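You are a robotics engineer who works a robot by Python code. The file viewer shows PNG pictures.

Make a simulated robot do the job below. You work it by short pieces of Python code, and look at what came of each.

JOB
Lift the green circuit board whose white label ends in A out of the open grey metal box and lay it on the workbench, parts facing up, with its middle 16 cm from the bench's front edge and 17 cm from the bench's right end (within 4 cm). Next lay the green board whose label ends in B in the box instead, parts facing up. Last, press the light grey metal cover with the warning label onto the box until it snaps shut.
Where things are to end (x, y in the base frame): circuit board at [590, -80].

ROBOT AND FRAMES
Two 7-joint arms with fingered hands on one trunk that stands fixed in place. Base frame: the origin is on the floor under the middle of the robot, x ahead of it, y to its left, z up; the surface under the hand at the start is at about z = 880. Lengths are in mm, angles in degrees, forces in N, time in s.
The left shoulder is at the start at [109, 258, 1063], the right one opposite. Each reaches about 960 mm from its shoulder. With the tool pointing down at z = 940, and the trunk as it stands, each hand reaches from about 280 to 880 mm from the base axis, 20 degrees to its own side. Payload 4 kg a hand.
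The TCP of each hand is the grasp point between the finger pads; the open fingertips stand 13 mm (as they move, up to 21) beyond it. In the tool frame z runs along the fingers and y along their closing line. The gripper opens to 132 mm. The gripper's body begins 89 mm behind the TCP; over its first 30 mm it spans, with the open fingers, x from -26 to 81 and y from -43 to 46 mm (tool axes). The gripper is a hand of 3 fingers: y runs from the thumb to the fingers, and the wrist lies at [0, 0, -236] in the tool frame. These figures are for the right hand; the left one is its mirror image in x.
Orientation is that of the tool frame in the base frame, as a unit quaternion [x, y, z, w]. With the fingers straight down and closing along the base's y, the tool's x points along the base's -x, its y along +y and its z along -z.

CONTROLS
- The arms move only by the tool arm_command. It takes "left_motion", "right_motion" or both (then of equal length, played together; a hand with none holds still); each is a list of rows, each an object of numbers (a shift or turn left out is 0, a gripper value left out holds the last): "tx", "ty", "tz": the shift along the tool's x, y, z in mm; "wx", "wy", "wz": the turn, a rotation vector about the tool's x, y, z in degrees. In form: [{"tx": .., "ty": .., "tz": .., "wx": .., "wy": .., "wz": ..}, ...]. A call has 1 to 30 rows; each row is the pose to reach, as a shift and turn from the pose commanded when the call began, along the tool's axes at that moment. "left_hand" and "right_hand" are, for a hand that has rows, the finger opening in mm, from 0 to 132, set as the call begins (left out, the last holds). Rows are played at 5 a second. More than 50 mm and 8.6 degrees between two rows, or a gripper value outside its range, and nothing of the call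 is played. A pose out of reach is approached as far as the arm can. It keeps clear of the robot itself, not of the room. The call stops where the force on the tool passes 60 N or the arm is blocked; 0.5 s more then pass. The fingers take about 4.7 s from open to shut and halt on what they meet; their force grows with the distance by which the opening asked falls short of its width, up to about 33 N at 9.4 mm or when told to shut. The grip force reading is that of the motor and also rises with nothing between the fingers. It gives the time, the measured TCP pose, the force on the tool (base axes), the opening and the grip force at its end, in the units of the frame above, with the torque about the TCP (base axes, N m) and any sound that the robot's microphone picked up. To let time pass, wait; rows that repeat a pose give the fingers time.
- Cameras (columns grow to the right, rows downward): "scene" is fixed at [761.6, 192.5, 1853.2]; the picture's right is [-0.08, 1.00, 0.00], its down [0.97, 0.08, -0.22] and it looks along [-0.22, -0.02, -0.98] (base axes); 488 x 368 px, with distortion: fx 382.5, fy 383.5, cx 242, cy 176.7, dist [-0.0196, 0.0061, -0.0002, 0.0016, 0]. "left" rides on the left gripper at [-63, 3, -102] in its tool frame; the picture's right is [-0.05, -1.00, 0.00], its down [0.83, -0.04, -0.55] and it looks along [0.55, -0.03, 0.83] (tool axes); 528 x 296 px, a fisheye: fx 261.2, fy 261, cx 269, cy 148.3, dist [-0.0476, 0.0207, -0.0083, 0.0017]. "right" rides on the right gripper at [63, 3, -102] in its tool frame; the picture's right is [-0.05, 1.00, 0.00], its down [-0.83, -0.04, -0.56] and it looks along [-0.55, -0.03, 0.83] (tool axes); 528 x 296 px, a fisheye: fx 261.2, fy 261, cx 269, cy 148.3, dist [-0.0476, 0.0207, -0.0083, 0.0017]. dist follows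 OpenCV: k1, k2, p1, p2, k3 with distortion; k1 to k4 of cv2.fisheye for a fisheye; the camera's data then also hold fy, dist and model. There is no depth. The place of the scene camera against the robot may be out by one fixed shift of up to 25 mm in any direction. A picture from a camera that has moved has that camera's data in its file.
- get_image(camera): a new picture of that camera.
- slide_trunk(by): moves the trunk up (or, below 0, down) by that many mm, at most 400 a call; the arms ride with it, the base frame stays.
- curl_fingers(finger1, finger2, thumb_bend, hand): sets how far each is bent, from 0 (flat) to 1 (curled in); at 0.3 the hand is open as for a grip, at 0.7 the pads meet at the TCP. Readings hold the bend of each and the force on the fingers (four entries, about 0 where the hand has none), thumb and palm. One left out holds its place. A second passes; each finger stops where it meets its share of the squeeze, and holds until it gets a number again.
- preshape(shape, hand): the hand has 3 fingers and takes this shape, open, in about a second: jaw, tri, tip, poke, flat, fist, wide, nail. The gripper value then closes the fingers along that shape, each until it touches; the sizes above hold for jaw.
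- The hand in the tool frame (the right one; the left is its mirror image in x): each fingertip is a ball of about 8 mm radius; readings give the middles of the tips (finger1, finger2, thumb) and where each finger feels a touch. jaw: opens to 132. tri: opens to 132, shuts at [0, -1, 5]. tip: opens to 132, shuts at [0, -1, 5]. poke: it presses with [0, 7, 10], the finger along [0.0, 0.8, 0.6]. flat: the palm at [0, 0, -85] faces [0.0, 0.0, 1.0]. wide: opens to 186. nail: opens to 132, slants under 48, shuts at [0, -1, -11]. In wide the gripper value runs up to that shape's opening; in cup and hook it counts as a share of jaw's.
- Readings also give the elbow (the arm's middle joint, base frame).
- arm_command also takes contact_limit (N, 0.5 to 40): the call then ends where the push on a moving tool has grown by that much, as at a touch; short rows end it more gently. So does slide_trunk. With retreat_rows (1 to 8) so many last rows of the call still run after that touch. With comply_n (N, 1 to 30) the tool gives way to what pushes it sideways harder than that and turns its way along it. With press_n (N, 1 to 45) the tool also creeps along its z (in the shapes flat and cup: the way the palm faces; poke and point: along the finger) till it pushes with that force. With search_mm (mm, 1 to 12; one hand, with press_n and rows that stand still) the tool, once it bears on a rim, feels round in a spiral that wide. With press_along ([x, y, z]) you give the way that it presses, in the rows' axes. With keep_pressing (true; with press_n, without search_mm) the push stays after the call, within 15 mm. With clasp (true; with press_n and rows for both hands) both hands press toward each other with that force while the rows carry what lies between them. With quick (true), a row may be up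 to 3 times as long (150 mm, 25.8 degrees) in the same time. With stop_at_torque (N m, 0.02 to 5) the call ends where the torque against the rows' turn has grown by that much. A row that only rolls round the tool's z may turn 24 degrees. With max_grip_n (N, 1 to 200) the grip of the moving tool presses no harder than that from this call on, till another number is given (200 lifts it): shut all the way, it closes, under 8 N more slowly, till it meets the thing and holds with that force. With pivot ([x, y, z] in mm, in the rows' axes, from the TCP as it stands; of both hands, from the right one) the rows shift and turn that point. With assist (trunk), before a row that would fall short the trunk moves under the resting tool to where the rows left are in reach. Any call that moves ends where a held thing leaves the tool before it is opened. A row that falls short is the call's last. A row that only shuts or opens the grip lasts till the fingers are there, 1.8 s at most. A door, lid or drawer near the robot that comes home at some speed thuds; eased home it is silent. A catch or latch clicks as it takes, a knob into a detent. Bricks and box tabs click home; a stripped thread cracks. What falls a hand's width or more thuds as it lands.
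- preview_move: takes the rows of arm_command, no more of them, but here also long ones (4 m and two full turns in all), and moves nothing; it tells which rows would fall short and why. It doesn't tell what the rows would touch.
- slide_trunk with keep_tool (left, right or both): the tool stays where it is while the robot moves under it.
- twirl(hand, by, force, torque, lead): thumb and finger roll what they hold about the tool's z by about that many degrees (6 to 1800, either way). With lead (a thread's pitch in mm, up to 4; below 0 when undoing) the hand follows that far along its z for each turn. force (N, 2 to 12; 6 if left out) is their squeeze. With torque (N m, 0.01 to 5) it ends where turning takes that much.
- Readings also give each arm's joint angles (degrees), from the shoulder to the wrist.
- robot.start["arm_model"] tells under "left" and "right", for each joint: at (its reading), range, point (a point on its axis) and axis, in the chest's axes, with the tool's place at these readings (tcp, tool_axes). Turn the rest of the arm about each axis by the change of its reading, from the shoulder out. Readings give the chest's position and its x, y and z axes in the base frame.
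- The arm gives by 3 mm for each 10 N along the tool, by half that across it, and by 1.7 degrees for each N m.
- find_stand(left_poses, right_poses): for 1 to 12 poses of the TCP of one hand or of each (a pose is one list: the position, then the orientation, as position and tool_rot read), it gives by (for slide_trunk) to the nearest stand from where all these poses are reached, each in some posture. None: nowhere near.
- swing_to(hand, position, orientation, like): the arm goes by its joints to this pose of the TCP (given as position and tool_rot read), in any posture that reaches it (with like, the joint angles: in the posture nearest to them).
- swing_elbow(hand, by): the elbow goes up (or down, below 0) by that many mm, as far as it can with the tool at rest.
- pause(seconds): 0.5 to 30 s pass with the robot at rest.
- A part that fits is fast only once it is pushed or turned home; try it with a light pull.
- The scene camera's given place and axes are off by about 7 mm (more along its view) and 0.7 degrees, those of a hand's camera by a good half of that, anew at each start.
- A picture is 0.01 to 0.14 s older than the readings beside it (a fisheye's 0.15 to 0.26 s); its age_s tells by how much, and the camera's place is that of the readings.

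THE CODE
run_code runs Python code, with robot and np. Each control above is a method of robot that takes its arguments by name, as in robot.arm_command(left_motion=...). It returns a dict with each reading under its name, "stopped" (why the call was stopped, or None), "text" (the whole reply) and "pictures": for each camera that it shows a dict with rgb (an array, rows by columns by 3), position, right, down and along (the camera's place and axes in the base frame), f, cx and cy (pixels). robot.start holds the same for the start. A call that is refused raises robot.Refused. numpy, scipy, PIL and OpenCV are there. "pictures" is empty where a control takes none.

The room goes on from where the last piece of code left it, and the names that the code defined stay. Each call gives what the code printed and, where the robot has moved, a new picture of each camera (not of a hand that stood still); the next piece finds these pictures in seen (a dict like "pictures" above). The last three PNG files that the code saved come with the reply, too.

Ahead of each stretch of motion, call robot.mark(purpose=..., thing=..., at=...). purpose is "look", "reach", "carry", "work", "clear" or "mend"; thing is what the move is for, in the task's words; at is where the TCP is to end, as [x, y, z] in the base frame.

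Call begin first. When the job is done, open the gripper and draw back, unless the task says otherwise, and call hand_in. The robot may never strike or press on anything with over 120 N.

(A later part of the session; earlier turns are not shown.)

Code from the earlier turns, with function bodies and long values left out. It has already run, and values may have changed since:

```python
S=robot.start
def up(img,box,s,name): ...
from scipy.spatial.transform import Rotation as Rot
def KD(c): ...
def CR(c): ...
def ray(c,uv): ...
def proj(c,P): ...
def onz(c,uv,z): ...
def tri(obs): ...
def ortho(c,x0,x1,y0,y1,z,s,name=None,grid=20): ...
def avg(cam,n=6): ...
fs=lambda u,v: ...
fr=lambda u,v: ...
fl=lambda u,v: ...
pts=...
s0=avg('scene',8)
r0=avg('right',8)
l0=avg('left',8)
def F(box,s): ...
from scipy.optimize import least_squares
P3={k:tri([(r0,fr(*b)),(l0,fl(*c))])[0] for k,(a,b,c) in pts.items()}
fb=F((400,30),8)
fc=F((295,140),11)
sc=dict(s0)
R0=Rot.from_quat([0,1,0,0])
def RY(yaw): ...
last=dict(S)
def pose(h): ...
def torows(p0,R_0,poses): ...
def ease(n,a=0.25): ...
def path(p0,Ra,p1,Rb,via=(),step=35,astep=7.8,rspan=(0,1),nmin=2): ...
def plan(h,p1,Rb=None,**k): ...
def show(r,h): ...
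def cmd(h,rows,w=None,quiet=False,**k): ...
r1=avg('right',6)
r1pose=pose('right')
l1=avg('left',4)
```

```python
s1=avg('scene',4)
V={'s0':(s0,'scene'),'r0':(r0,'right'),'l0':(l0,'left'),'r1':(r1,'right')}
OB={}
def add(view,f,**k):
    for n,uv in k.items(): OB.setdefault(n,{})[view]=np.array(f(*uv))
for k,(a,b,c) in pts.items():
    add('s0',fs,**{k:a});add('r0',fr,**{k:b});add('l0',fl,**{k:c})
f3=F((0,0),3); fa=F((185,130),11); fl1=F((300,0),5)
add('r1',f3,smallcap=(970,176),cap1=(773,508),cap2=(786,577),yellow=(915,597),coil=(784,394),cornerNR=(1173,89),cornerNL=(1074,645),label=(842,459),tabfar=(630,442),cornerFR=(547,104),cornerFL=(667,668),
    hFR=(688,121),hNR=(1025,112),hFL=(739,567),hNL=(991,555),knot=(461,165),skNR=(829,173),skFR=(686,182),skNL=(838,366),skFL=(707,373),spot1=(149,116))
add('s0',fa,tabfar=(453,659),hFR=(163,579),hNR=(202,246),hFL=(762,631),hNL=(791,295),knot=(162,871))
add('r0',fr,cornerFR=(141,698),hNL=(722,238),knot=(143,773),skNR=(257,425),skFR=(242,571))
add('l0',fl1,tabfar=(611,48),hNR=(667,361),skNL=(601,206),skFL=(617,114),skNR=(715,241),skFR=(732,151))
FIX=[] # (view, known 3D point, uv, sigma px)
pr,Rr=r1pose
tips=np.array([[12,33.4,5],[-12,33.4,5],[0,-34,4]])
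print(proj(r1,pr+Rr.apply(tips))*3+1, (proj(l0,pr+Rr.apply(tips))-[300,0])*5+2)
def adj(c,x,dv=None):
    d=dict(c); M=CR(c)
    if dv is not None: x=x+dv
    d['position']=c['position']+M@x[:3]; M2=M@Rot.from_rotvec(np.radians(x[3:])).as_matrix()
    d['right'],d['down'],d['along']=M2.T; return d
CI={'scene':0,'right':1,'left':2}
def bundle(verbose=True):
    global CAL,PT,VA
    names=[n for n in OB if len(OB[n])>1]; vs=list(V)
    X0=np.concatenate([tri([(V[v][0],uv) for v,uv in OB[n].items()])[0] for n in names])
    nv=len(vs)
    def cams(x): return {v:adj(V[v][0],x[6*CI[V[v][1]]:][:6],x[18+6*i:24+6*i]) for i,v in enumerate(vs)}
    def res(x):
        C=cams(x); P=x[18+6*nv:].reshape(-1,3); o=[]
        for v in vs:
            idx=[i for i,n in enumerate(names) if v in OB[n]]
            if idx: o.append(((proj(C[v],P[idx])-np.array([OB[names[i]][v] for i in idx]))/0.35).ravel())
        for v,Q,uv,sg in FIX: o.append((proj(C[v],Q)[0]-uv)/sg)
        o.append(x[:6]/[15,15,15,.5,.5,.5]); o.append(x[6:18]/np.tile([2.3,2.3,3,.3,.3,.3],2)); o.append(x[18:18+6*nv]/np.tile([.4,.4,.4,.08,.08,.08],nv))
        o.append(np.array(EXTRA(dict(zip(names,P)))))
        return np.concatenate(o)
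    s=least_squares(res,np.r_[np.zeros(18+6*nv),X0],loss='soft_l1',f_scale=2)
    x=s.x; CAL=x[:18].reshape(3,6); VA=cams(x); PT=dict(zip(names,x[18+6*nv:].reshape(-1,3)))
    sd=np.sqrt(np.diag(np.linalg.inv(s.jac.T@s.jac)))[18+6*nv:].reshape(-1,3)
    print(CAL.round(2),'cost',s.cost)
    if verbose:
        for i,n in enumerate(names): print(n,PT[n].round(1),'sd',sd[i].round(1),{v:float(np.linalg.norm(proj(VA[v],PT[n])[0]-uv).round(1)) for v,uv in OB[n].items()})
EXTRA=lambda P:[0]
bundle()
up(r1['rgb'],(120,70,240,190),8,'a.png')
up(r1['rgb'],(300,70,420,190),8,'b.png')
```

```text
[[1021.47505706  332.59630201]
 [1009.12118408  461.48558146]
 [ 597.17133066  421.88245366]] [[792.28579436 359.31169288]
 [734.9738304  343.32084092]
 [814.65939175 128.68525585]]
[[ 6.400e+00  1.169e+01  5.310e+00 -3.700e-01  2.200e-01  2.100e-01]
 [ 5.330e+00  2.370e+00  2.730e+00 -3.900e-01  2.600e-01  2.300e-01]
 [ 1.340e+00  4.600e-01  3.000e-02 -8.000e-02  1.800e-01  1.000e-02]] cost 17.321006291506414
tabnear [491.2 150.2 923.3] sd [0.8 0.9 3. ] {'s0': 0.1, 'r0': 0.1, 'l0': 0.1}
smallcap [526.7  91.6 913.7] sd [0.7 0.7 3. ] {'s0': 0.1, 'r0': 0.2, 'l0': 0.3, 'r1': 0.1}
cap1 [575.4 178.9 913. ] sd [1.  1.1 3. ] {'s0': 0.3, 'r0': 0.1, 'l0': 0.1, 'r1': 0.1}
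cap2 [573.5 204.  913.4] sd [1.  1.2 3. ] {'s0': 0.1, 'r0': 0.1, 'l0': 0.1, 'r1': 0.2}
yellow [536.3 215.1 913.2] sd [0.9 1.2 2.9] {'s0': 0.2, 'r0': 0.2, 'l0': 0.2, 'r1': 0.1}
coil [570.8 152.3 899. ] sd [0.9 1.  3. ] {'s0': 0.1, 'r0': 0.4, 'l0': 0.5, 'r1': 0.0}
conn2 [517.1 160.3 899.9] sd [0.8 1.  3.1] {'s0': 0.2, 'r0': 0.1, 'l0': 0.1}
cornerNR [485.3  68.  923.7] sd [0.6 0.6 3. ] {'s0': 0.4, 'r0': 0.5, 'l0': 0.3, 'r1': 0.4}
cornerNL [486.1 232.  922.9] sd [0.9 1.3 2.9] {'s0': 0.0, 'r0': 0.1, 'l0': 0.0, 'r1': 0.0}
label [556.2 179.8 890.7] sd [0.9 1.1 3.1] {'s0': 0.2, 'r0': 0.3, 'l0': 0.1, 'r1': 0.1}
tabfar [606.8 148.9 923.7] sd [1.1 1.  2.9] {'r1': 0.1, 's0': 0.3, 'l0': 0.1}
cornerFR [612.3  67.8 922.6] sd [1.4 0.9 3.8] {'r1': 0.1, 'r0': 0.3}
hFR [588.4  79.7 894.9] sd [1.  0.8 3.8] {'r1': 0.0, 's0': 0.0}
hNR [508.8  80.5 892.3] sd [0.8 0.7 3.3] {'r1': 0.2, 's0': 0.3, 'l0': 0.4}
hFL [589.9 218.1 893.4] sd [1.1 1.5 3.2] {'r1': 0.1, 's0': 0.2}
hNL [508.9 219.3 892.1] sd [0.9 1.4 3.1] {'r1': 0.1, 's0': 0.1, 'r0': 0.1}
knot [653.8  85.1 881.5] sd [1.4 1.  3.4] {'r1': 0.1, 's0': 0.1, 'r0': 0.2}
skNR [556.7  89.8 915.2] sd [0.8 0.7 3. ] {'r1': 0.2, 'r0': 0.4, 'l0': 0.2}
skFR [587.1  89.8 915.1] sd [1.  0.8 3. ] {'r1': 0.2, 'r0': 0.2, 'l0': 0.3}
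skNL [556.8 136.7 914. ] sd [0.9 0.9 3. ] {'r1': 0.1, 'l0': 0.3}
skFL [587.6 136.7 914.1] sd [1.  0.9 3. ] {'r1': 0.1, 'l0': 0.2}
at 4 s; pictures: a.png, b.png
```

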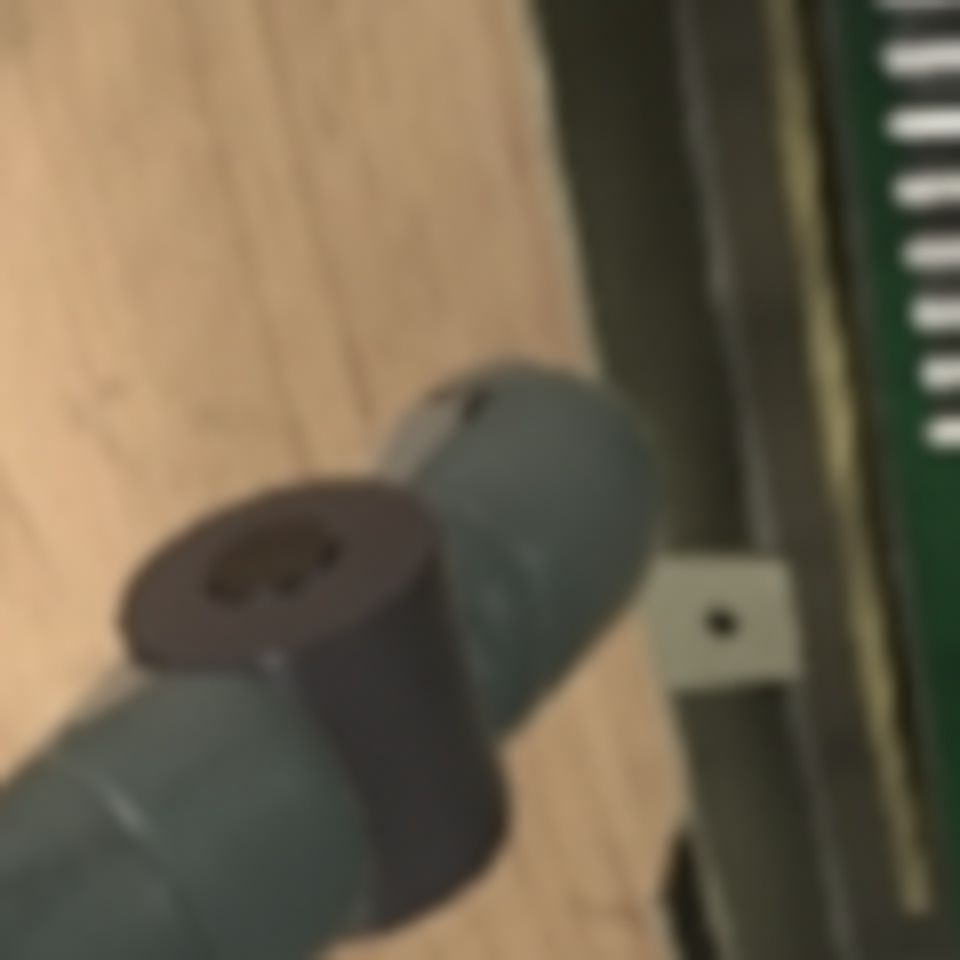

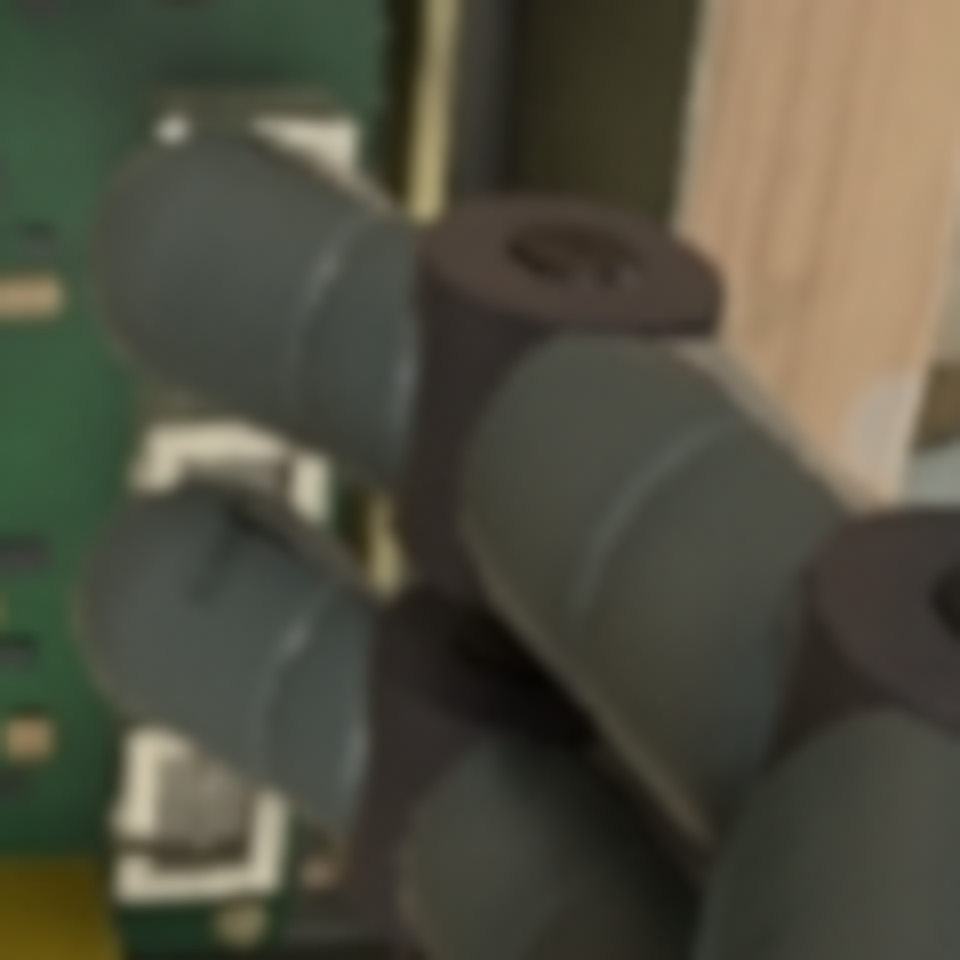

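```python
g1=F((120,70),8);g2=F((300,70),8)
TW=pr+Rr.apply(tips)
FIX=[('r1',TW[0],np.array(g2(225,265)),1.0),('r1',TW[1],np.array(g2(203,603)),1.0),('r1',TW[2],np.array(g1(522,495)),1.0)]
EXTRA=lambda P:[(P['cornerNR'][2]-P[k][2])/.4 for k in('cornerNL','cornerFR')]+[(P['hNR'][2]-P[k][2])/.3 for k in('hNL','hFR','hFL')]+[(P['knot'][2]-880)/4]
bundle()
c=VA['r1']
def ontoolx(c,uv,x,ps):
    o=ps[1].inv().apply(c['position']-ps[0]); d=ps[1].inv().apply(ray(c,uv)); return (o+d*(x-o[0])/d[0]).round(1)
print('thumb DIP',ontoolx(c,g1(275,560),10,r1pose),ontoolx(c,g1(120,620),10,r1pose),ontoolx(c,g1(440,530),10,r1pose),'PIP',ontoolx(c,f3(273,565),11,r1pose))
print('f1 DIP',ontoolx(c,g2(572,258),22,r1pose),'PIP',ontoolx(c,f3(1282,441),23,r1pose))
ortho(c,470,650,50,310,PT['cornerNR'][2],5,'a.png',10)
ortho(c,470,650,50,310,PT['hNR'][2],5,'b.png',10)
```

```text
[[ 6.54 10.96  5.13 -0.38  0.22  0.02]
 [ 5.46  2.96  1.91 -0.42  0.32  0.16]
 [ 1.55  1.02 -0.09 -0.13  0.24 -0.04]] cost 21.029564634222442
tabnear [491.  150.2 924.6] sd [0.5 0.7 1.3] {'s0': 0.1, 'r0': 0.1, 'l0': 0.1}
smallcap [526.5  91.8 915. ] sd [0.4 0.5 1.3] {'s0': 0.0, 'r0': 0.2, 'l0': 0.3, 'r1': 0.1}
cap1 [575.  179.1 914.4] sd [0.5 0.8 1.2] {'s0': 0.3, 'r0': 0.2, 'l0': 0.1, 'r1': 0.1}
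cap2 [573.  204.1 914.8] sd [0.5 0.9 1.2] {'s0': 0.1, 'r0': 0.1, 'l0': 0.1, 'r1': 0.2}
yellow [535.9 215.1 914.6] sd [0.5 0.9 1.2] {'s0': 0.2, 'r0': 0.2, 'l0': 0.2, 'r1': 0.1}
coil [570.4 152.5 900.4] sd [0.4 0.7 1.4] {'s0': 0.0, 'r0': 0.3, 'l0': 0.4, 'r1': 0.0}
conn2 [516.8 160.4 901.3] sd [0.5 0.8 1.4] {'s0': 0.2, 'r0': 0.1, 'l0': 0.1}
cornerNR [485.1  68.1 924.6] sd [0.5 0.5 1.2] {'s0': 0.4, 'r0': 0.4, 'l0': 0.3, 'r1': 0.5}
cornerNL [485.8 231.8 924.4] sd [0.7 1.  1.2] {'s0': 0.0, 'r0': 0.1, 'l0': 0.1, 'r1': 0.0}
label [555.9 179.9 892.1] sd [0.5 0.8 1.4] {'s0': 0.2, 'r0': 0.3, 'l0': 0.1, 'r1': 0.2}
tabfar [606.4 149.2 925. ] sd [0.5 0.8 1.2] {'r1': 0.1, 's0': 0.3, 'l0': 0.1}
cornerFR [611.8  68.  924.6] sd [0.5 0.6 1.2] {'r1': 0.1, 'r0': 0.3}
hFR [588.5  80.3 894.1] sd [0.5 0.6 1.4] {'r1': 0.1, 's0': 0.3}
hNR [508.8  80.6 894. ] sd [0.5 0.5 1.4] {'r1': 0.2, 's0': 0.3, 'l0': 0.4}
hFL [589.5 218.7 894.1] sd [0.6 1.1 1.4] {'r1': 0.1, 's0': 0.3}
hNL [508.6 218.9 894. ] sd [0.6 1.1 1.4] {'r1': 0.1, 's0': 0.2, 'r0': 0.2}
knot [653.7  85.6 882.3] sd [0.9 0.7 1.8] {'r1': 0.1, 's0': 0.1, 'r0': 0.2}
skNR [556.5  90.  916.5] sd [0.4 0.5 1.4] {'r1': 0.2, 'r0': 0.4, 'l0': 0.2}
skFR [586.8  90.  916.4] sd [0.4 0.6 1.4] {'r1': 0.2, 'r0': 0.3, 'l0': 0.3}
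skNL [556.5 136.9 915.3] sd [0.4 0.7 1.3] {'r1': 0.1, 'l0': 0.3}
skFL [587.2 136.9 915.4] sd [0.4 0.7 1.3] {'r1': 0.1, 'l0': 0.2}
thumb DIP [ 10.  -39.6 -17.6] [ 10.  -46.9 -22.4] [ 10.  -30.8 -15.7] PIP [ 11.  -54.  -48.3]
f1 DIP [ 22.   44.6 -18.2] PIP [ 23.   50.8 -49.5]
at 4 s; pictures: a.png, b.png
```

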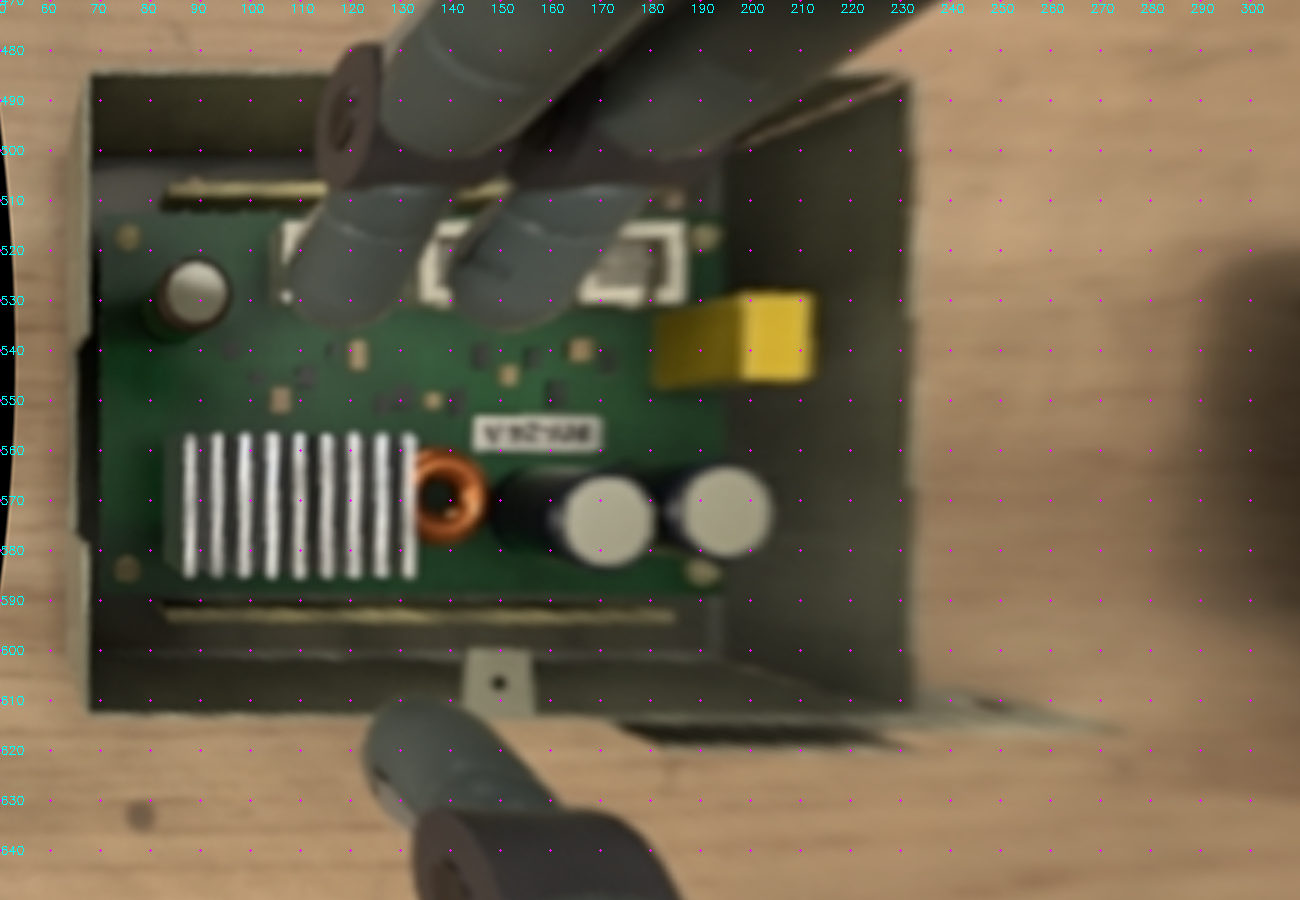

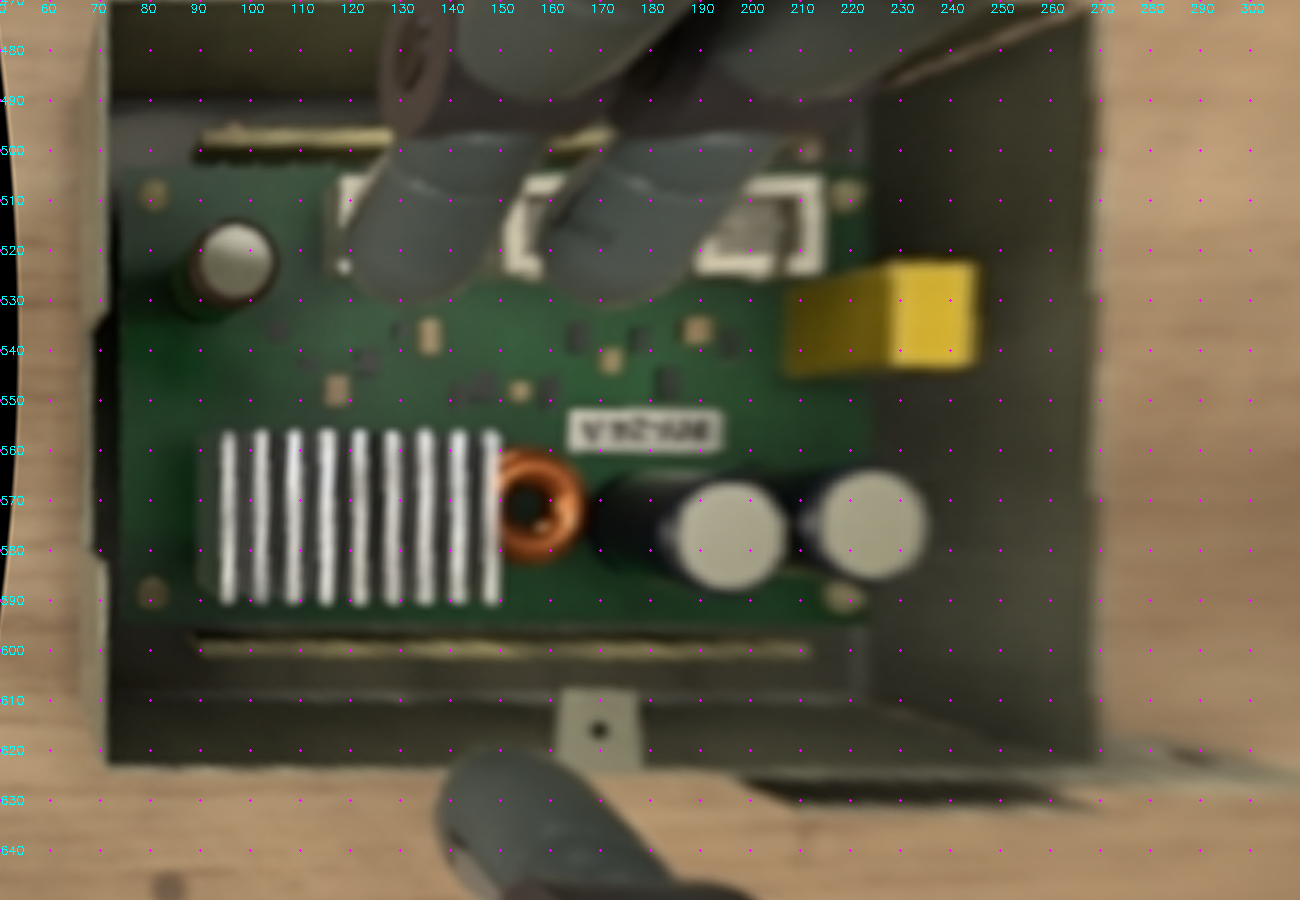

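```python
robot.mark(purpose='reach',thing='green circuit board A (by its heat sink)',at=[571,121,912])
r=cmd('right',plan('right',[571,121,932],RY(90),step=15),w=37)
r2=avg('right',6); r2pose=pose('right')
up(r2['rgb'],(0,0,528,296),3,'a.png')
c=adj(r2,CAL[1])
for k in PT: print(k,(proj(c,PT[k])[0]*3+1).round())
```

```text
stopped None t 5.3
  right_position [570.5, 120.0, 931.8]
  right_tool_rot [0.707, -0.707, 0.001, 0.0]
  right_ft_force [0.0, 0.3, 0.8]
  right_moment [0.0, -0.01, -0.01]
  right_gripper_width 35.7
  right_grip_force 0.1
  right_shape jaw
  right_bend [0.59, 0.59, 0.59]
  right_finger forces [0.0, 0.0, 0.1, 0.0, 0.0, 0.0]
  right_fingertips [[11.7, 25.9, 4.7], [-11.6, 25.4, 5.0], [-0.6, -26.1, 4.2]]
  right_joint angles [118.9, 2.9, -85.8, 88.1, 100.8, -95.1, -93.9]
  right_elbow [443.1, -242.5, 1132.4]
  right joints allow a turn about the tool's z of [290.0, -70.0]
  ypr [ 9.e+01 -8.e-02 -8.e-02]
tabnear [1182.  495.]
smallcap [1024.  177.]
cap1 [762. 592.]
cap2 [780. 667.]
yellow [934. 687.]
coil [776. 452.]
conn2 [1027.  474.]
cornerNR [1288.   69.]
cornerNL [1117.  735.]
label [847. 525.]
tabfar [579. 520.]
cornerFR [452.  82.]
hFR [650. 103.]
hNR [1088.   95.]
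hFL [725. 644.]
hNL [1022.  629.]
knot [379. 167.]
skNR [835. 170.]
skFR [640. 184.]
skNL [845. 424.]
skFL [675. 432.]
at 5 s; pictures: scene, right, a.png
```

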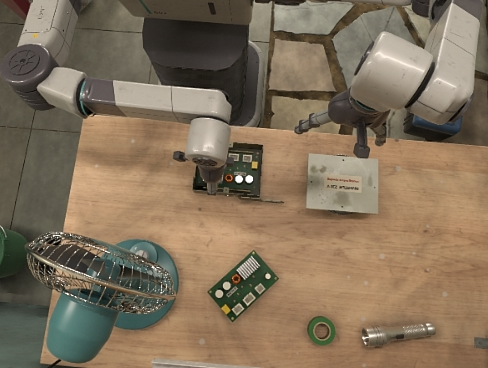

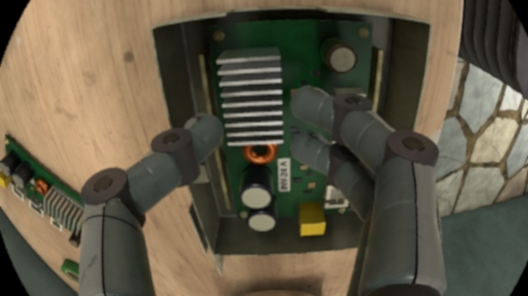

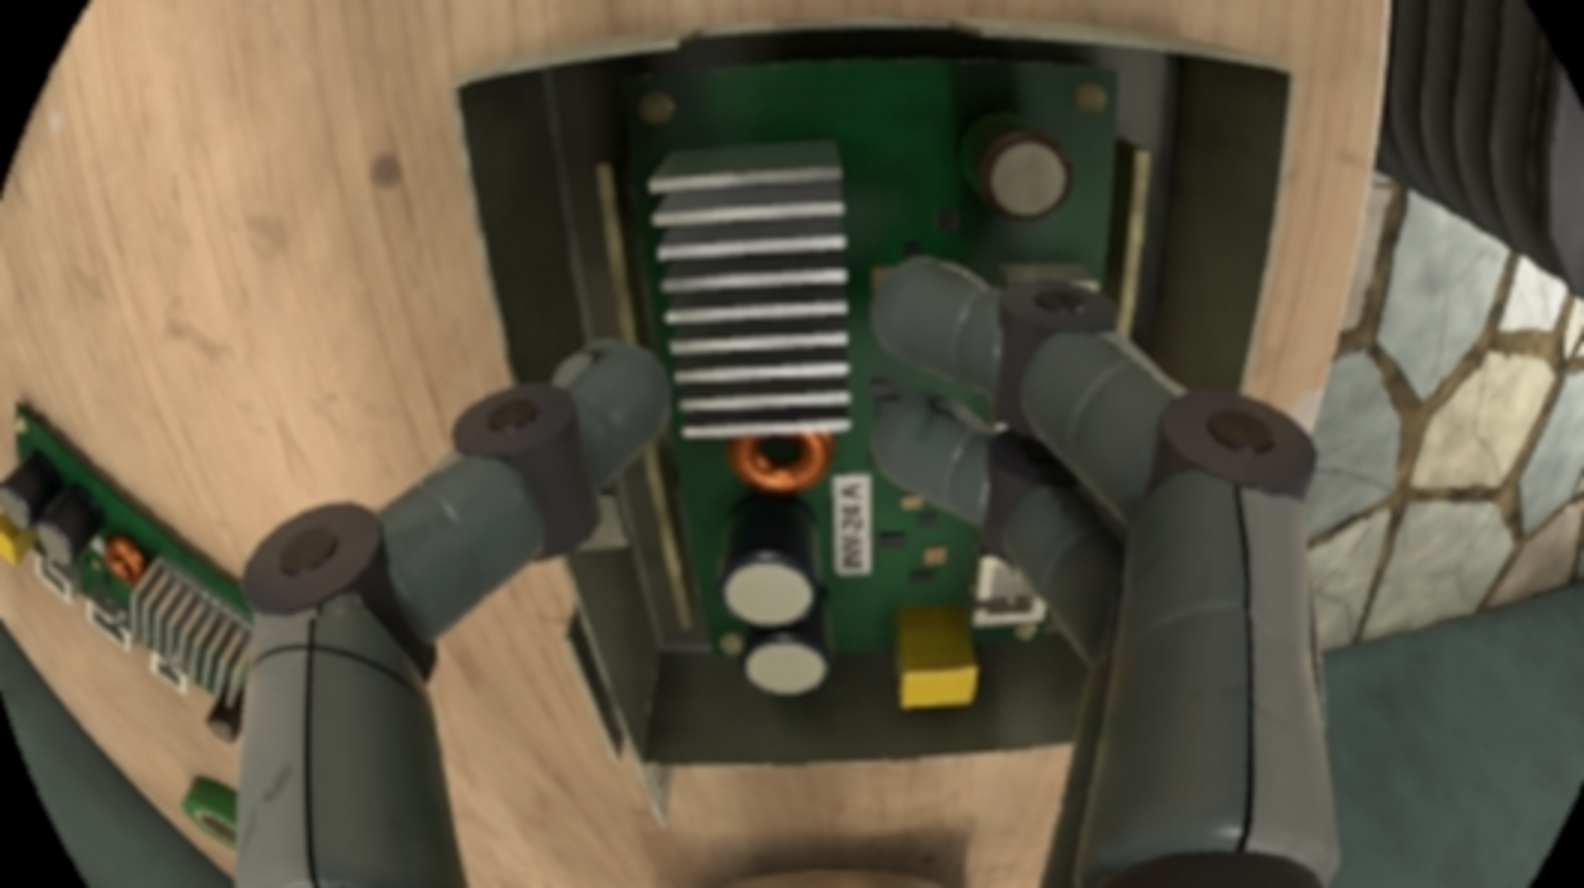

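```python
V['r2']=(r2,'right')
add('r2',f3,smallcap=(1027,178),cap1=(768,592),cap2=(786,667),yellow=(938,689),coil=(781,452),cornerNR=(1292,72),label=(852,525),cornerFR=(458,90),cornerFL=(641,764),
    hFR=(656,107),hNR=(1090,97),hFL=(731,643),hNL=(1026,631),knot=(385,170),skNR=(841,172),skFR=(649,187),skNL=(851,425),skFL=(682,433),spot1=(56,121),railFR=(604,165),railFL=(686,628),railNR=(1143,150))
add('r1',f3,railFR=(648,161),railFL=(703,551),railNR=(1069,152))
add('r0',fr,railFR=(203,583),railNR=(238,122))
TW=r2pose[0]+r2pose[1].apply([[12,25.6,4.9],[-12,25.6,4.9],[0,-26.3,4.1]])
FIX+=[('r2',TW[0],np.array(f3(924,311)),1.0),('r2',TW[1],np.array(f3(919,439)),1.0),('r2',TW[2],np.array(f3(616,391)),1.0)]
bundle()
c=VA['r2']; print(c['position']-adj(r2,CAL[1])['position'])
print('thumb DIP',ontoolx(c,f3(513,415),10,r2pose),ontoolx(c,f3(454,435),10,r2pose))
```

```text
[[ 6.04 10.79  2.38 -0.39  0.23  0.  ]
 [ 5.    2.69  0.56 -0.46  0.22  0.23]
 [ 1.53  1.15 -0.78 -0.16  0.26 -0.04]] cost 53.60215320583433
tabnear [490.9 149.8 925. ] sd [0.5 0.7 1.2] {'s0': 0.1, 'r0': 0.1, 'l0': 0.1}
smallcap [526.6  91.1 915. ] sd [0.3 0.5 1.1] {'s0': 0.1, 'r0': 0.2, 'l0': 0.3, 'r1': 0.2, 'r2': 0.3}
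cap1 [575.1 178.7 914.6] sd [0.4 0.8 1.1] {'s0': 0.3, 'r0': 0.2, 'l0': 0.1, 'r1': 0.1, 'r2': 0.1}
cap2 [573.1 203.8 915.2] sd [0.4 0.8 1.1] {'s0': 0.1, 'r0': 0.1, 'l0': 0.1, 'r1': 0.3, 'r2': 0.2}
yellow [536.  214.8 915.3] sd [0.5 0.8 1.1] {'s0': 0.2, 'r0': 0.2, 'l0': 0.1, 'r1': 0.4, 'r2': 0.3}
coil [570.6 152.  900.5] sd [0.3 0.7 1.2] {'s0': 0.1, 'r0': 0.4, 'l0': 0.4, 'r1': 0.2, 'r2': 0.2}
conn2 [516.8 160.  901.6] sd [0.5 0.7 1.2] {'s0': 0.2, 'r0': 0.1, 'l0': 0.1}
cornerNR [484.8  67.4 925.1] sd [0.4 0.4 1. ] {'s0': 0.5, 'r0': 0.4, 'l0': 0.5, 'r1': 0.3, 'r2': 0.3}
cornerNL [485.8 231.5 924.9] sd [0.6 0.8 1. ] {'s0': 0.1, 'r0': 0.1, 'l0': 0.2, 'r1': 0.0}
label [556.  179.5 892.3] sd [0.4 0.7 1.2] {'s0': 0.2, 'r0': 0.3, 'l0': 0.2, 'r1': 0.1, 'r2': 0.1}
tabfar [606.6 148.7 925.3] sd [0.4 0.7 1.1] {'r1': 0.1, 's0': 0.3, 'l0': 0.2}
cornerFR [612.1  67.7 925. ] sd [0.5 0.5 1.1] {'r1': 0.7, 'r0': 0.5, 'r2': 0.6}
cornerFL [611.8 229.5 927.2] sd [1.1 3.1 2.4] {'r1': 0.8, 'r2': 0.6}
hFR [588.5  79.8 894.3] sd [0.4 0.5 1.2] {'r1': 0.1, 's0': 0.3, 'r2': 0.1}
hNR [508.9  79.9 894.2] sd [0.4 0.5 1.2] {'r1': 0.2, 's0': 0.3, 'l0': 0.5, 'r2': 0.3}
hFL [589.5 218.3 894.3] sd [0.5 1.  1.2] {'r1': 0.4, 's0': 0.3, 'r2': 0.3}
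hNL [508.6 218.9 894.3] sd [0.6 1.  1.2] {'r1': 0.2, 's0': 0.1, 'r0': 0.4, 'r2': 0.4}
knot [654.2  85.1 882.1] sd [0.8 0.7 1.5] {'r1': 0.2, 's0': 0.2, 'r0': 0.0, 'r2': 0.2}
skNR [556.6  89.4 916.7] sd [0.3 0.5 1.2] {'r1': 0.3, 'r0': 0.4, 'l0': 0.2, 'r2': 0.2}
skFR [586.8  89.5 916.6] sd [0.4 0.5 1.3] {'r1': 0.2, 'r0': 0.4, 'l0': 0.4, 'r2': 0.4}
skNL [556.4 136.4 915.5] sd [0.3 0.6 1.1] {'r1': 0.2, 'l0': 0.3, 'r2': 0.2}
skFL [587.4 136.4 915.6] sd [0.4 0.7 1.1] {'r1': 0.2, 'l0': 0.2, 'r2': 0.1}
spot1 [770.   40.9 883.9] sd [4.2 1.  3.5] {'r1': 0.1, 'r2': 0.1}
railFR [599.1  89.2 895.9] sd [0.7 0.8 2.5] {'r2': 0.5, 'r1': 1.1, 'r0': 0.2}
railFL [600.  209.1 896.7] sd [1.  3.2 3.3] {'r2': 0.0, 'r1': 0.1}
railNR [498.   89.4 896.3] sd [0.5 0.5 1.3] {'r2': 0.3, 'r1': 0.2, 'r0': 0.3}
[ 0.20776519 -0.39588674  0.18333704]
thumb DIP [ 10.  -32.1 -18.1] [ 10.  -39.7 -22.3]
at 5 s; pictures: none, as the robot has not moved
```

```python
r=cmd('right',plan('right',[571.1,120.5,912.5],RY(90),step=6),contact_limit=4)
if r['stopped'] is None:
    r=cmd('right',[{}],w=0,max_grip_n=25)
    print(r['text'])
    r3=avg('right',4); r3pose=pose('right'); up(r3['rgb'],(0,0,528,296),3,'a.png')
```

```text
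stopped None t 6.5
  right_position [572.4, 120.9, 913.2]
  right_tool_rot [0.707, -0.707, -0.002, -0.004]
  right_ft_force [-1.6, -0.2, 3.3]
  right_moment [0.01, -0.09, 0.01]
  right_gripper_width 36.7
  right_grip_force 0.1
  right_shape jaw
  right_bend [0.59, 0.59, 0.59]
  right_finger forces [0.0, 0.0, 0.0, 0.0, 3.0, 0.1]
  right_fingertips [[11.7, 25.9, 4.7], [-11.6, 25.4, 5.0], [-0.4, -25.5, 3.2]]
  right_touch [None, None, [-0.7, -41.4, -7.2]]
  right_joint angles [117.3, 3.4, -86.6, 89.0, 99.2, -93.6, -93.8]
  right_elbow [442.3, -244.9, 1121.5]
  right joints allow a turn about the tool's z of [290.0, -70.0]
  ypr [90.   -0.16  0.49]
stopped None t 7.7
  right_position [571.7, 120.5, 911.8]
  right_tool_rot [0.707, -0.707, -0.003, -0.002]
  right_ft_force [-0.1, 0.2, 0.1]
  right_mean force [-0.2, -0.12, 1.12]
  right_moment [0.01, 0.0, -0.02]
  right_gripper_width 25.8
  right_grip_force 25.4
  right_shape jaw
  right_bend [0.62, 0.62, 0.63]
  right_finger forces [11.5, 11.3, 0.1, 0.0, 22.9, 0.1]
  right_fingertips [[12.2, 20.7, 5.3], [-11.7, 20.7, 4.9], [0.3, -20.0, 3.7]]
  right_touch [[11.6, 15.6, 5.3], [-11.2, 16.6, 4.8], [-0.1, -14.3, 4.7]]
  right_joint angles [117.2, 3.3, -86.7, 88.9, 99.3, -93.6, -93.8]
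  right_elbow [445.5, -244.9, 1121.5]
  right joints allow a turn about the tool's z of [290.0, -70.0]
  ypr [9.0e+01 8.0e-02 4.1e-01]
time: 7.7
left_position: [524.6, 364.1, 1160.9]
left_tool_rot: [-0.001, 1.0, -0.001, -0.002]
left_ft_force: [-0.5, -0.2, 0.4]
left_mean force: [0.07, 0.01, -0.04]
left_moment: [-0.03, -0.03, 0.0]
left_gripper_width: 131.9
left_grip_force: 0.1
left_shape: jaw
left_bend: [0.3, 0.3, 0.3]
left_finger forces: [0.0, 0.0, 0.1, 0.0, 0.1, 0.1]
left_fingertips: [[-11.7, 74.6, 5.3], [12.1, 74.0, 5.3], [-1.1, -75.1, 3.8]]
left_joint angles: [165.1, 57.7, -117.6, 83.1, -63.6, 115.5, -65.9]
left_elbow: [231.2, 532.7, 1226.6]
right_position: [571.7, 120.5, 911.8]
right_tool_rot: [0.707, -0.707, -0.003, -0.002]
right_ft_force: [-0.1, 0.2, 0.1]
right_mean force: [-0.2, -0.12, 1.12]
right_moment: [0.01, 0.0, -0.02]
right_gripper_width: 25.8
right_grip_force: 25.4
right_shape: jaw
right_bend: [0.62, 0.62, 0.63]
right_finger forces: [11.5, 11.3, 0.1, 0.0, 22.9, 0.1]
right_fingertips: [[12.2, 20.7, 5.3], [-11.7, 20.7, 4.9], [0.3, -20.0, 3.7]]
right_touch: [[11.6, 15.6, 5.3], [-11.2, 16.6, 4.8], [-0.1, -14.3, 4.7]]
right_joint angles: [117.2, 3.3, -86.7, 88.9, 99.3, -93.6, -93.8]
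right_elbow: [445.5, -244.9, 1121.5]
right joints allow a turn about the tool's z of: [290.0, -70.0]
trunk travel left (down, up): [-115.0, 347.0]
chest position: [77.8, 1.7, 1073.0]
chest axes: [[0.9518, -0.0006, -0.3067], [0.0, 1.0, -0.002], [0.3067, 0.0019, 0.9518]]
at 8 s; pictures: scene, right, a.png
```

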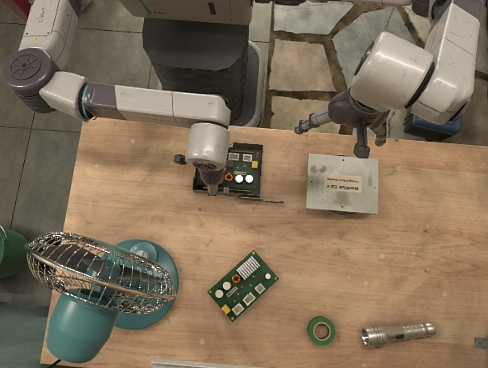

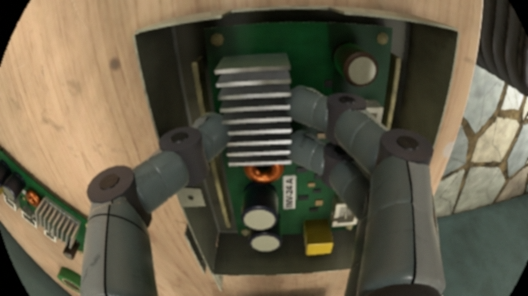

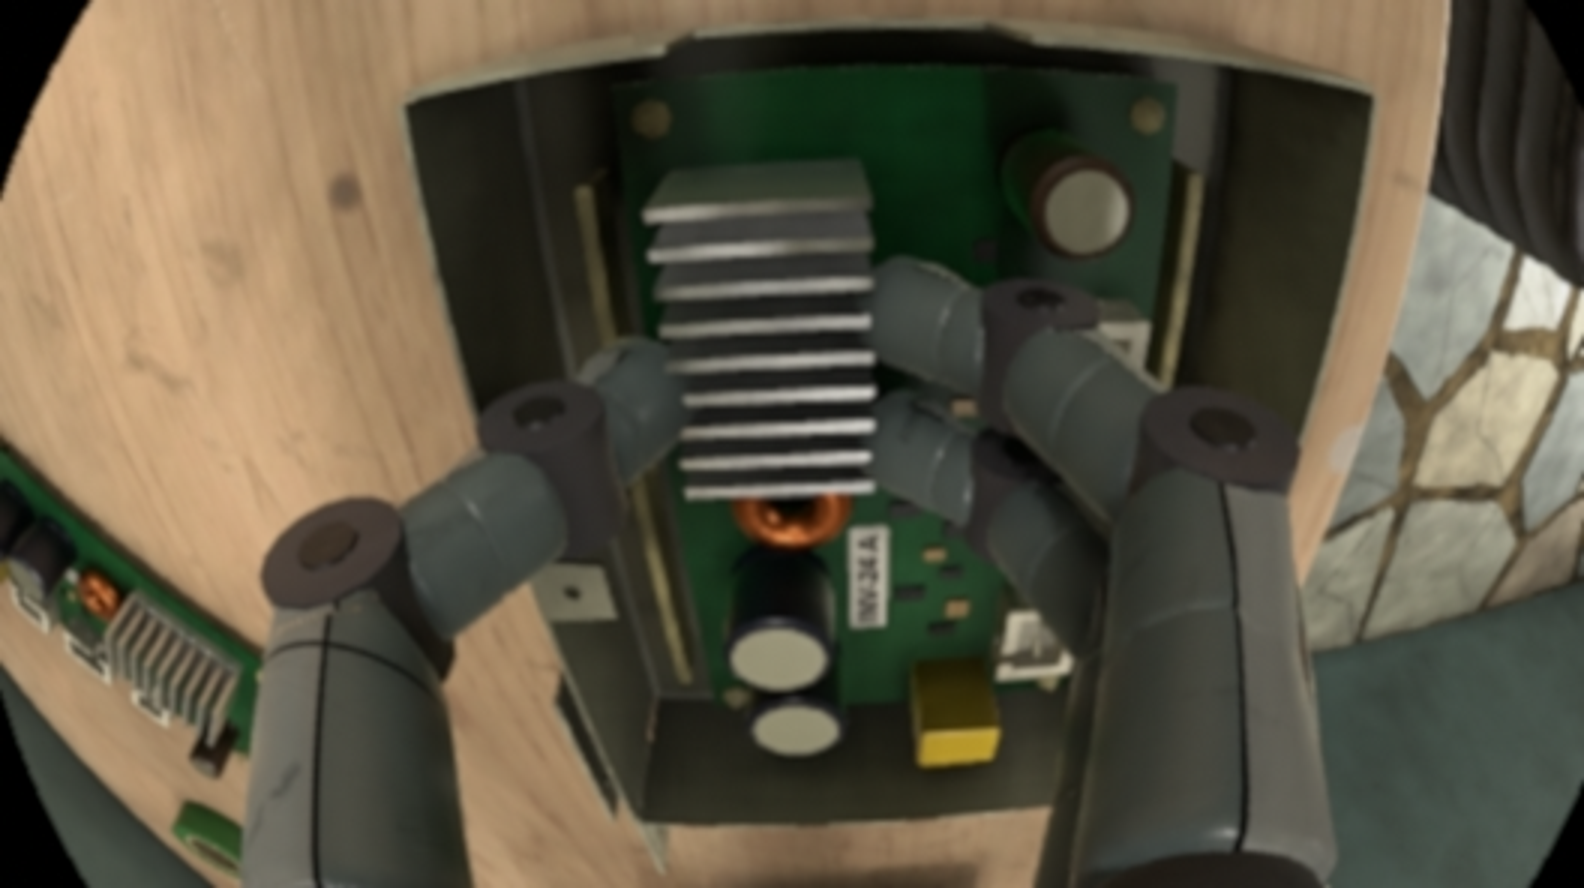

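```python
robot.mark(purpose='carry',thing='green circuit board A',at=[613,-109,903])
r=cmd('right',plan('right',[571.7,120.5,965],step=9))
r4=avg('right',4); r4pose=pose('right'); up(r4['rgb'],(0,0,528,296),3,'a.png')
l2=avg('left',3); up(l2['rgb'],(300,0,528,150),5,'b.png')
```

```text
stopped None t 9.7
  right_position [572.6, 122.4, 966.3]
  right_tool_rot [0.707, -0.707, -0.002, -0.002]
  right_ft_force [-0.8, -0.9, -1.3]
  right_moment [-0.05, -0.03, 0.03]
  right_gripper_width 25.9
  right_grip_force 24.9
  right_shape jaw
  right_bend [0.62, 0.62, 0.63]
  right_finger forces [11.6, 11.4, 0.0, 0.1, 22.9, 0.0]
  right_fingertips [[12.2, 20.7, 5.3], [-11.7, 20.7, 4.9], [0.3, -20.0, 3.7]]
  right_touch [[11.8, 16.1, 5.1], [-12.2, 16.6, 4.8], [0.2, -14.5, 4.0]]
  right_joint angles [120.9, 2.1, -83.3, 85.5, 102.7, -97.7, -94.9]
  right_elbow [438.6, -235.8, 1148.2]
  right joints allow a turn about the tool's z of [290.0, -70.0]
  ypr [90.    0.    0.32]
at 10 s; pictures: scene, right, a.png, b.png
```

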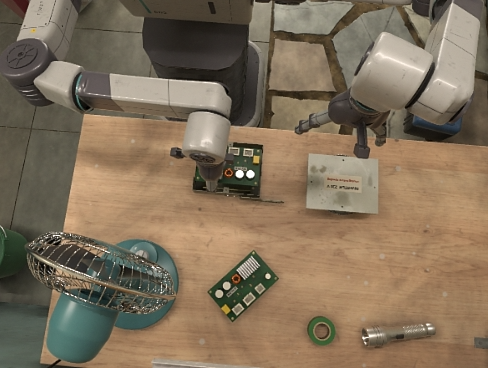

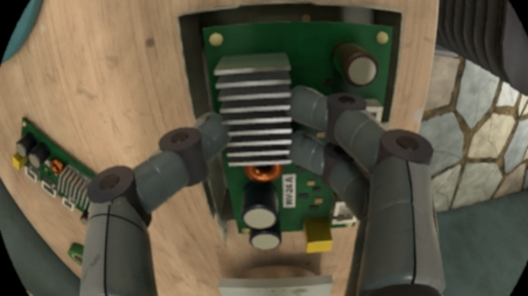

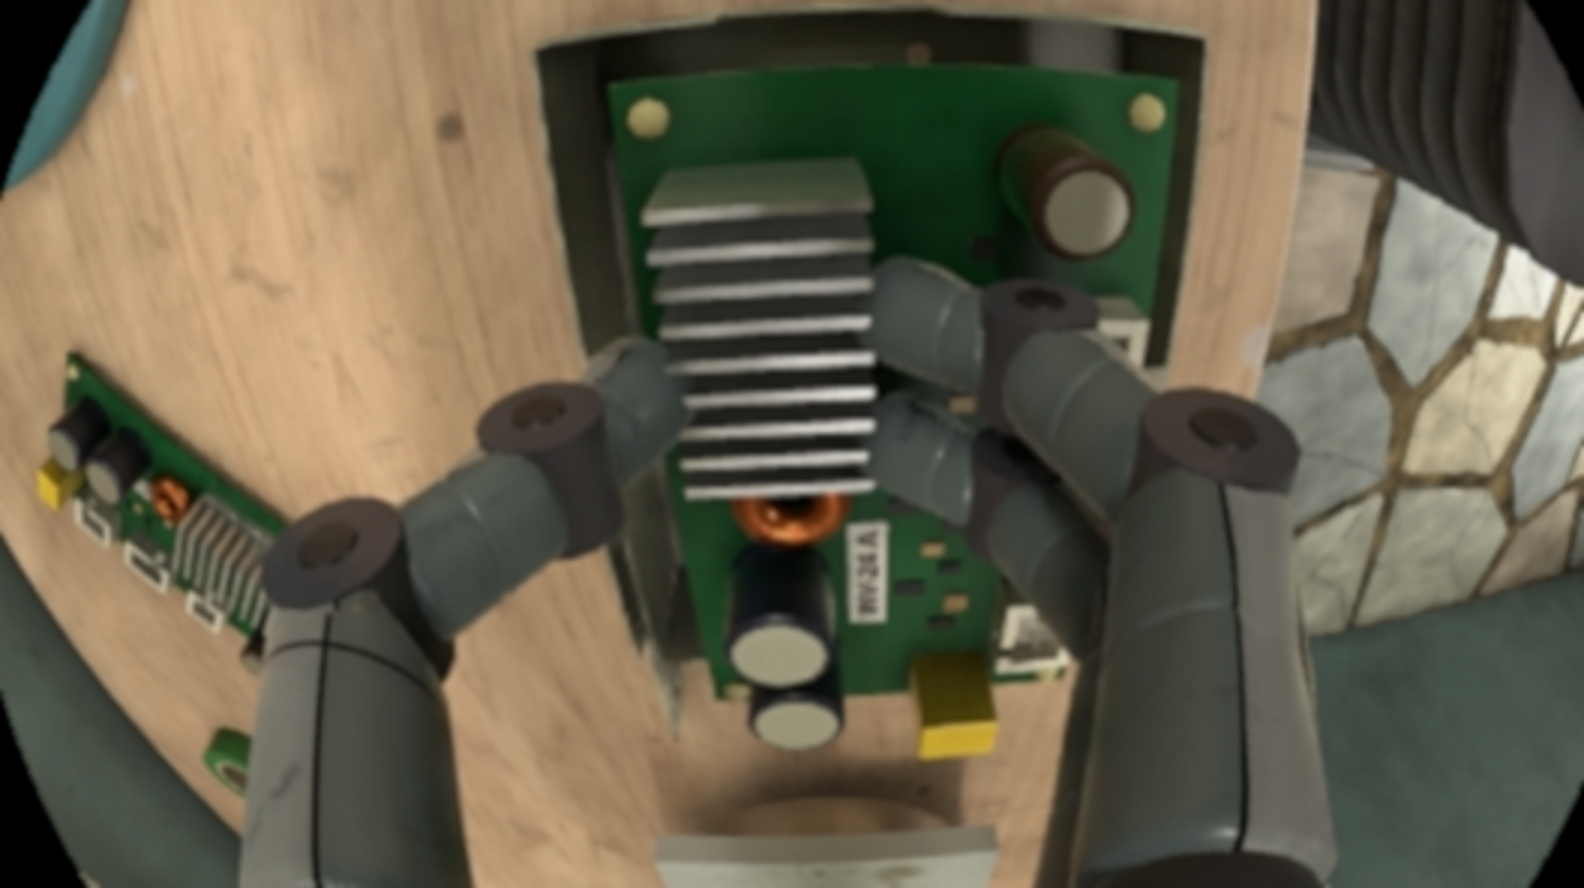

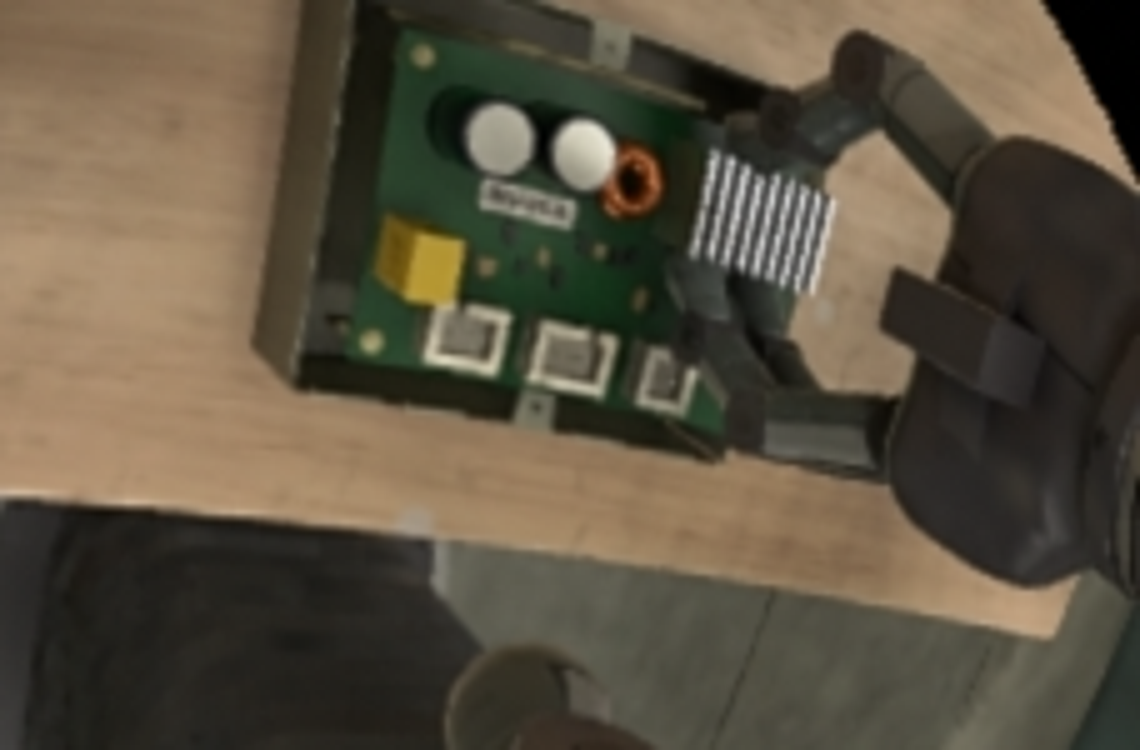

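```python
rows=plan('right',[613,-109,914],RY(90),via=[[590,20,985],[613,-109,985],[613,-109,965]],step=30)
print(len(rows),[(p.round().tolist()) for p,_ in path(*pose('right'),[613,-109,914],RY(90),via=[[590,20,985],[613,-109,985],[613,-109,965]],step=30)])
pv=robot.preview_move(right_motion=rows)['text'];print(pv)
if pv.startswith('every'):
    r=cmd('right',rows)
    if r['stopped'] is None:
        r=cmd('right',[{'tz':z} for z in np.arange(2.5,18,2.5)],contact_limit=3)
        up(avg('right',3)['rgb'],(0,0,528,296),3,'a.png')
```

```text
12 [[574.0, 114.0, 968.0], [577.0, 96.0, 971.0], [582.0, 70.0, 974.0], [586.0, 42.0, 976.0], [591.0, 15.0, 978.0], [596.0, -13.0, 978.0], [601.0, -41.0, 977.0], [606.0, -68.0, 973.0], [610.0, -94.0, 963.0], [613.0, -107.0, 941.0], [613.0, -109.0, 923.0], [613.0, -109.0, 914.0]]
every row is in reach
right fingertips at the last pose, as now bent (base frame): [[592.0, -122.0, 909.0], [592.0, -98.0, 909.0], [633.0, -110.0, 910.0]]
stopped None t 12.6
  right_position [612.7, -109.4, 914.2]
  right_tool_rot [0.708, -0.706, -0.001, 0.003]
  right_ft_force [0.4, 0.0, -2.4]
  right_moment [-0.05, 0.01, 0.0]
  right_gripper_width 25.9
  right_grip_force 25.3
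  right_shape jaw
  right_bend [0.62, 0.62, 0.63]
  right_finger forces [11.5, 11.4, 0.0, 0.0, 22.9, 0.0]
  right_fingertips [[12.2, 20.7, 5.3], [-11.7, 20.7, 4.9], [0.3, -20.0, 3.7]]
  right_touch [[12.0, 15.7, 5.3], [-12.3, 16.4, 4.7], [0.1, -13.5, 4.1]]
  right_joint angles [115.6, 35.7, -85.8, 106.6, 98.8, -96.7, -108.3]
  right_elbow [400.8, -427.9, 1105.7]
  right joints allow a turn about the tool's z of [280.0, -60.0]
  ypr [90.16  0.32 -0.16]
stopped stopped in row 4 (right hand): the force on the tool changed by as much as was asked; the commanded pose now lies on the row's line, as far along as the tool got t 13.9
  right_position [612.2, -110.0, 908.6]
  right_tool_rot [0.708, -0.707, -0.002, 0.003]
  right_ft_force [-0.1, 0.7, -1.0]
  right_moment [-0.02, 0.01, -0.02]
  right_gripper_width 25.9
  right_grip_force 24.7
  right_shape jaw
  right_bend [0.62, 0.63, 0.63]
  right_finger forces [11.5, 12.0, 0.1, 0.0, 23.7, 0.1]
  right_fingertips [[12.2, 20.7, 5.3], [-11.7, 20.7, 4.9], [0.3, -20.0, 3.7]]
  right_touch [[12.4, 16.1, 5.0], [-11.7, 16.7, 4.0], [0.4, -14.4, 4.3]]
  right_joint angles [115.0, 35.8, -85.9, 106.7, 98.4, -96.5, -108.4]
  right_elbow [399.6, -430.5, 1103.9]
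  right joints allow a turn about the tool's z of [280.0, -60.0]
  ypr [ 9.008e+01  4.000e-01 -8.000e-02]
at 14 s; pictures: scene, right, a.png
```

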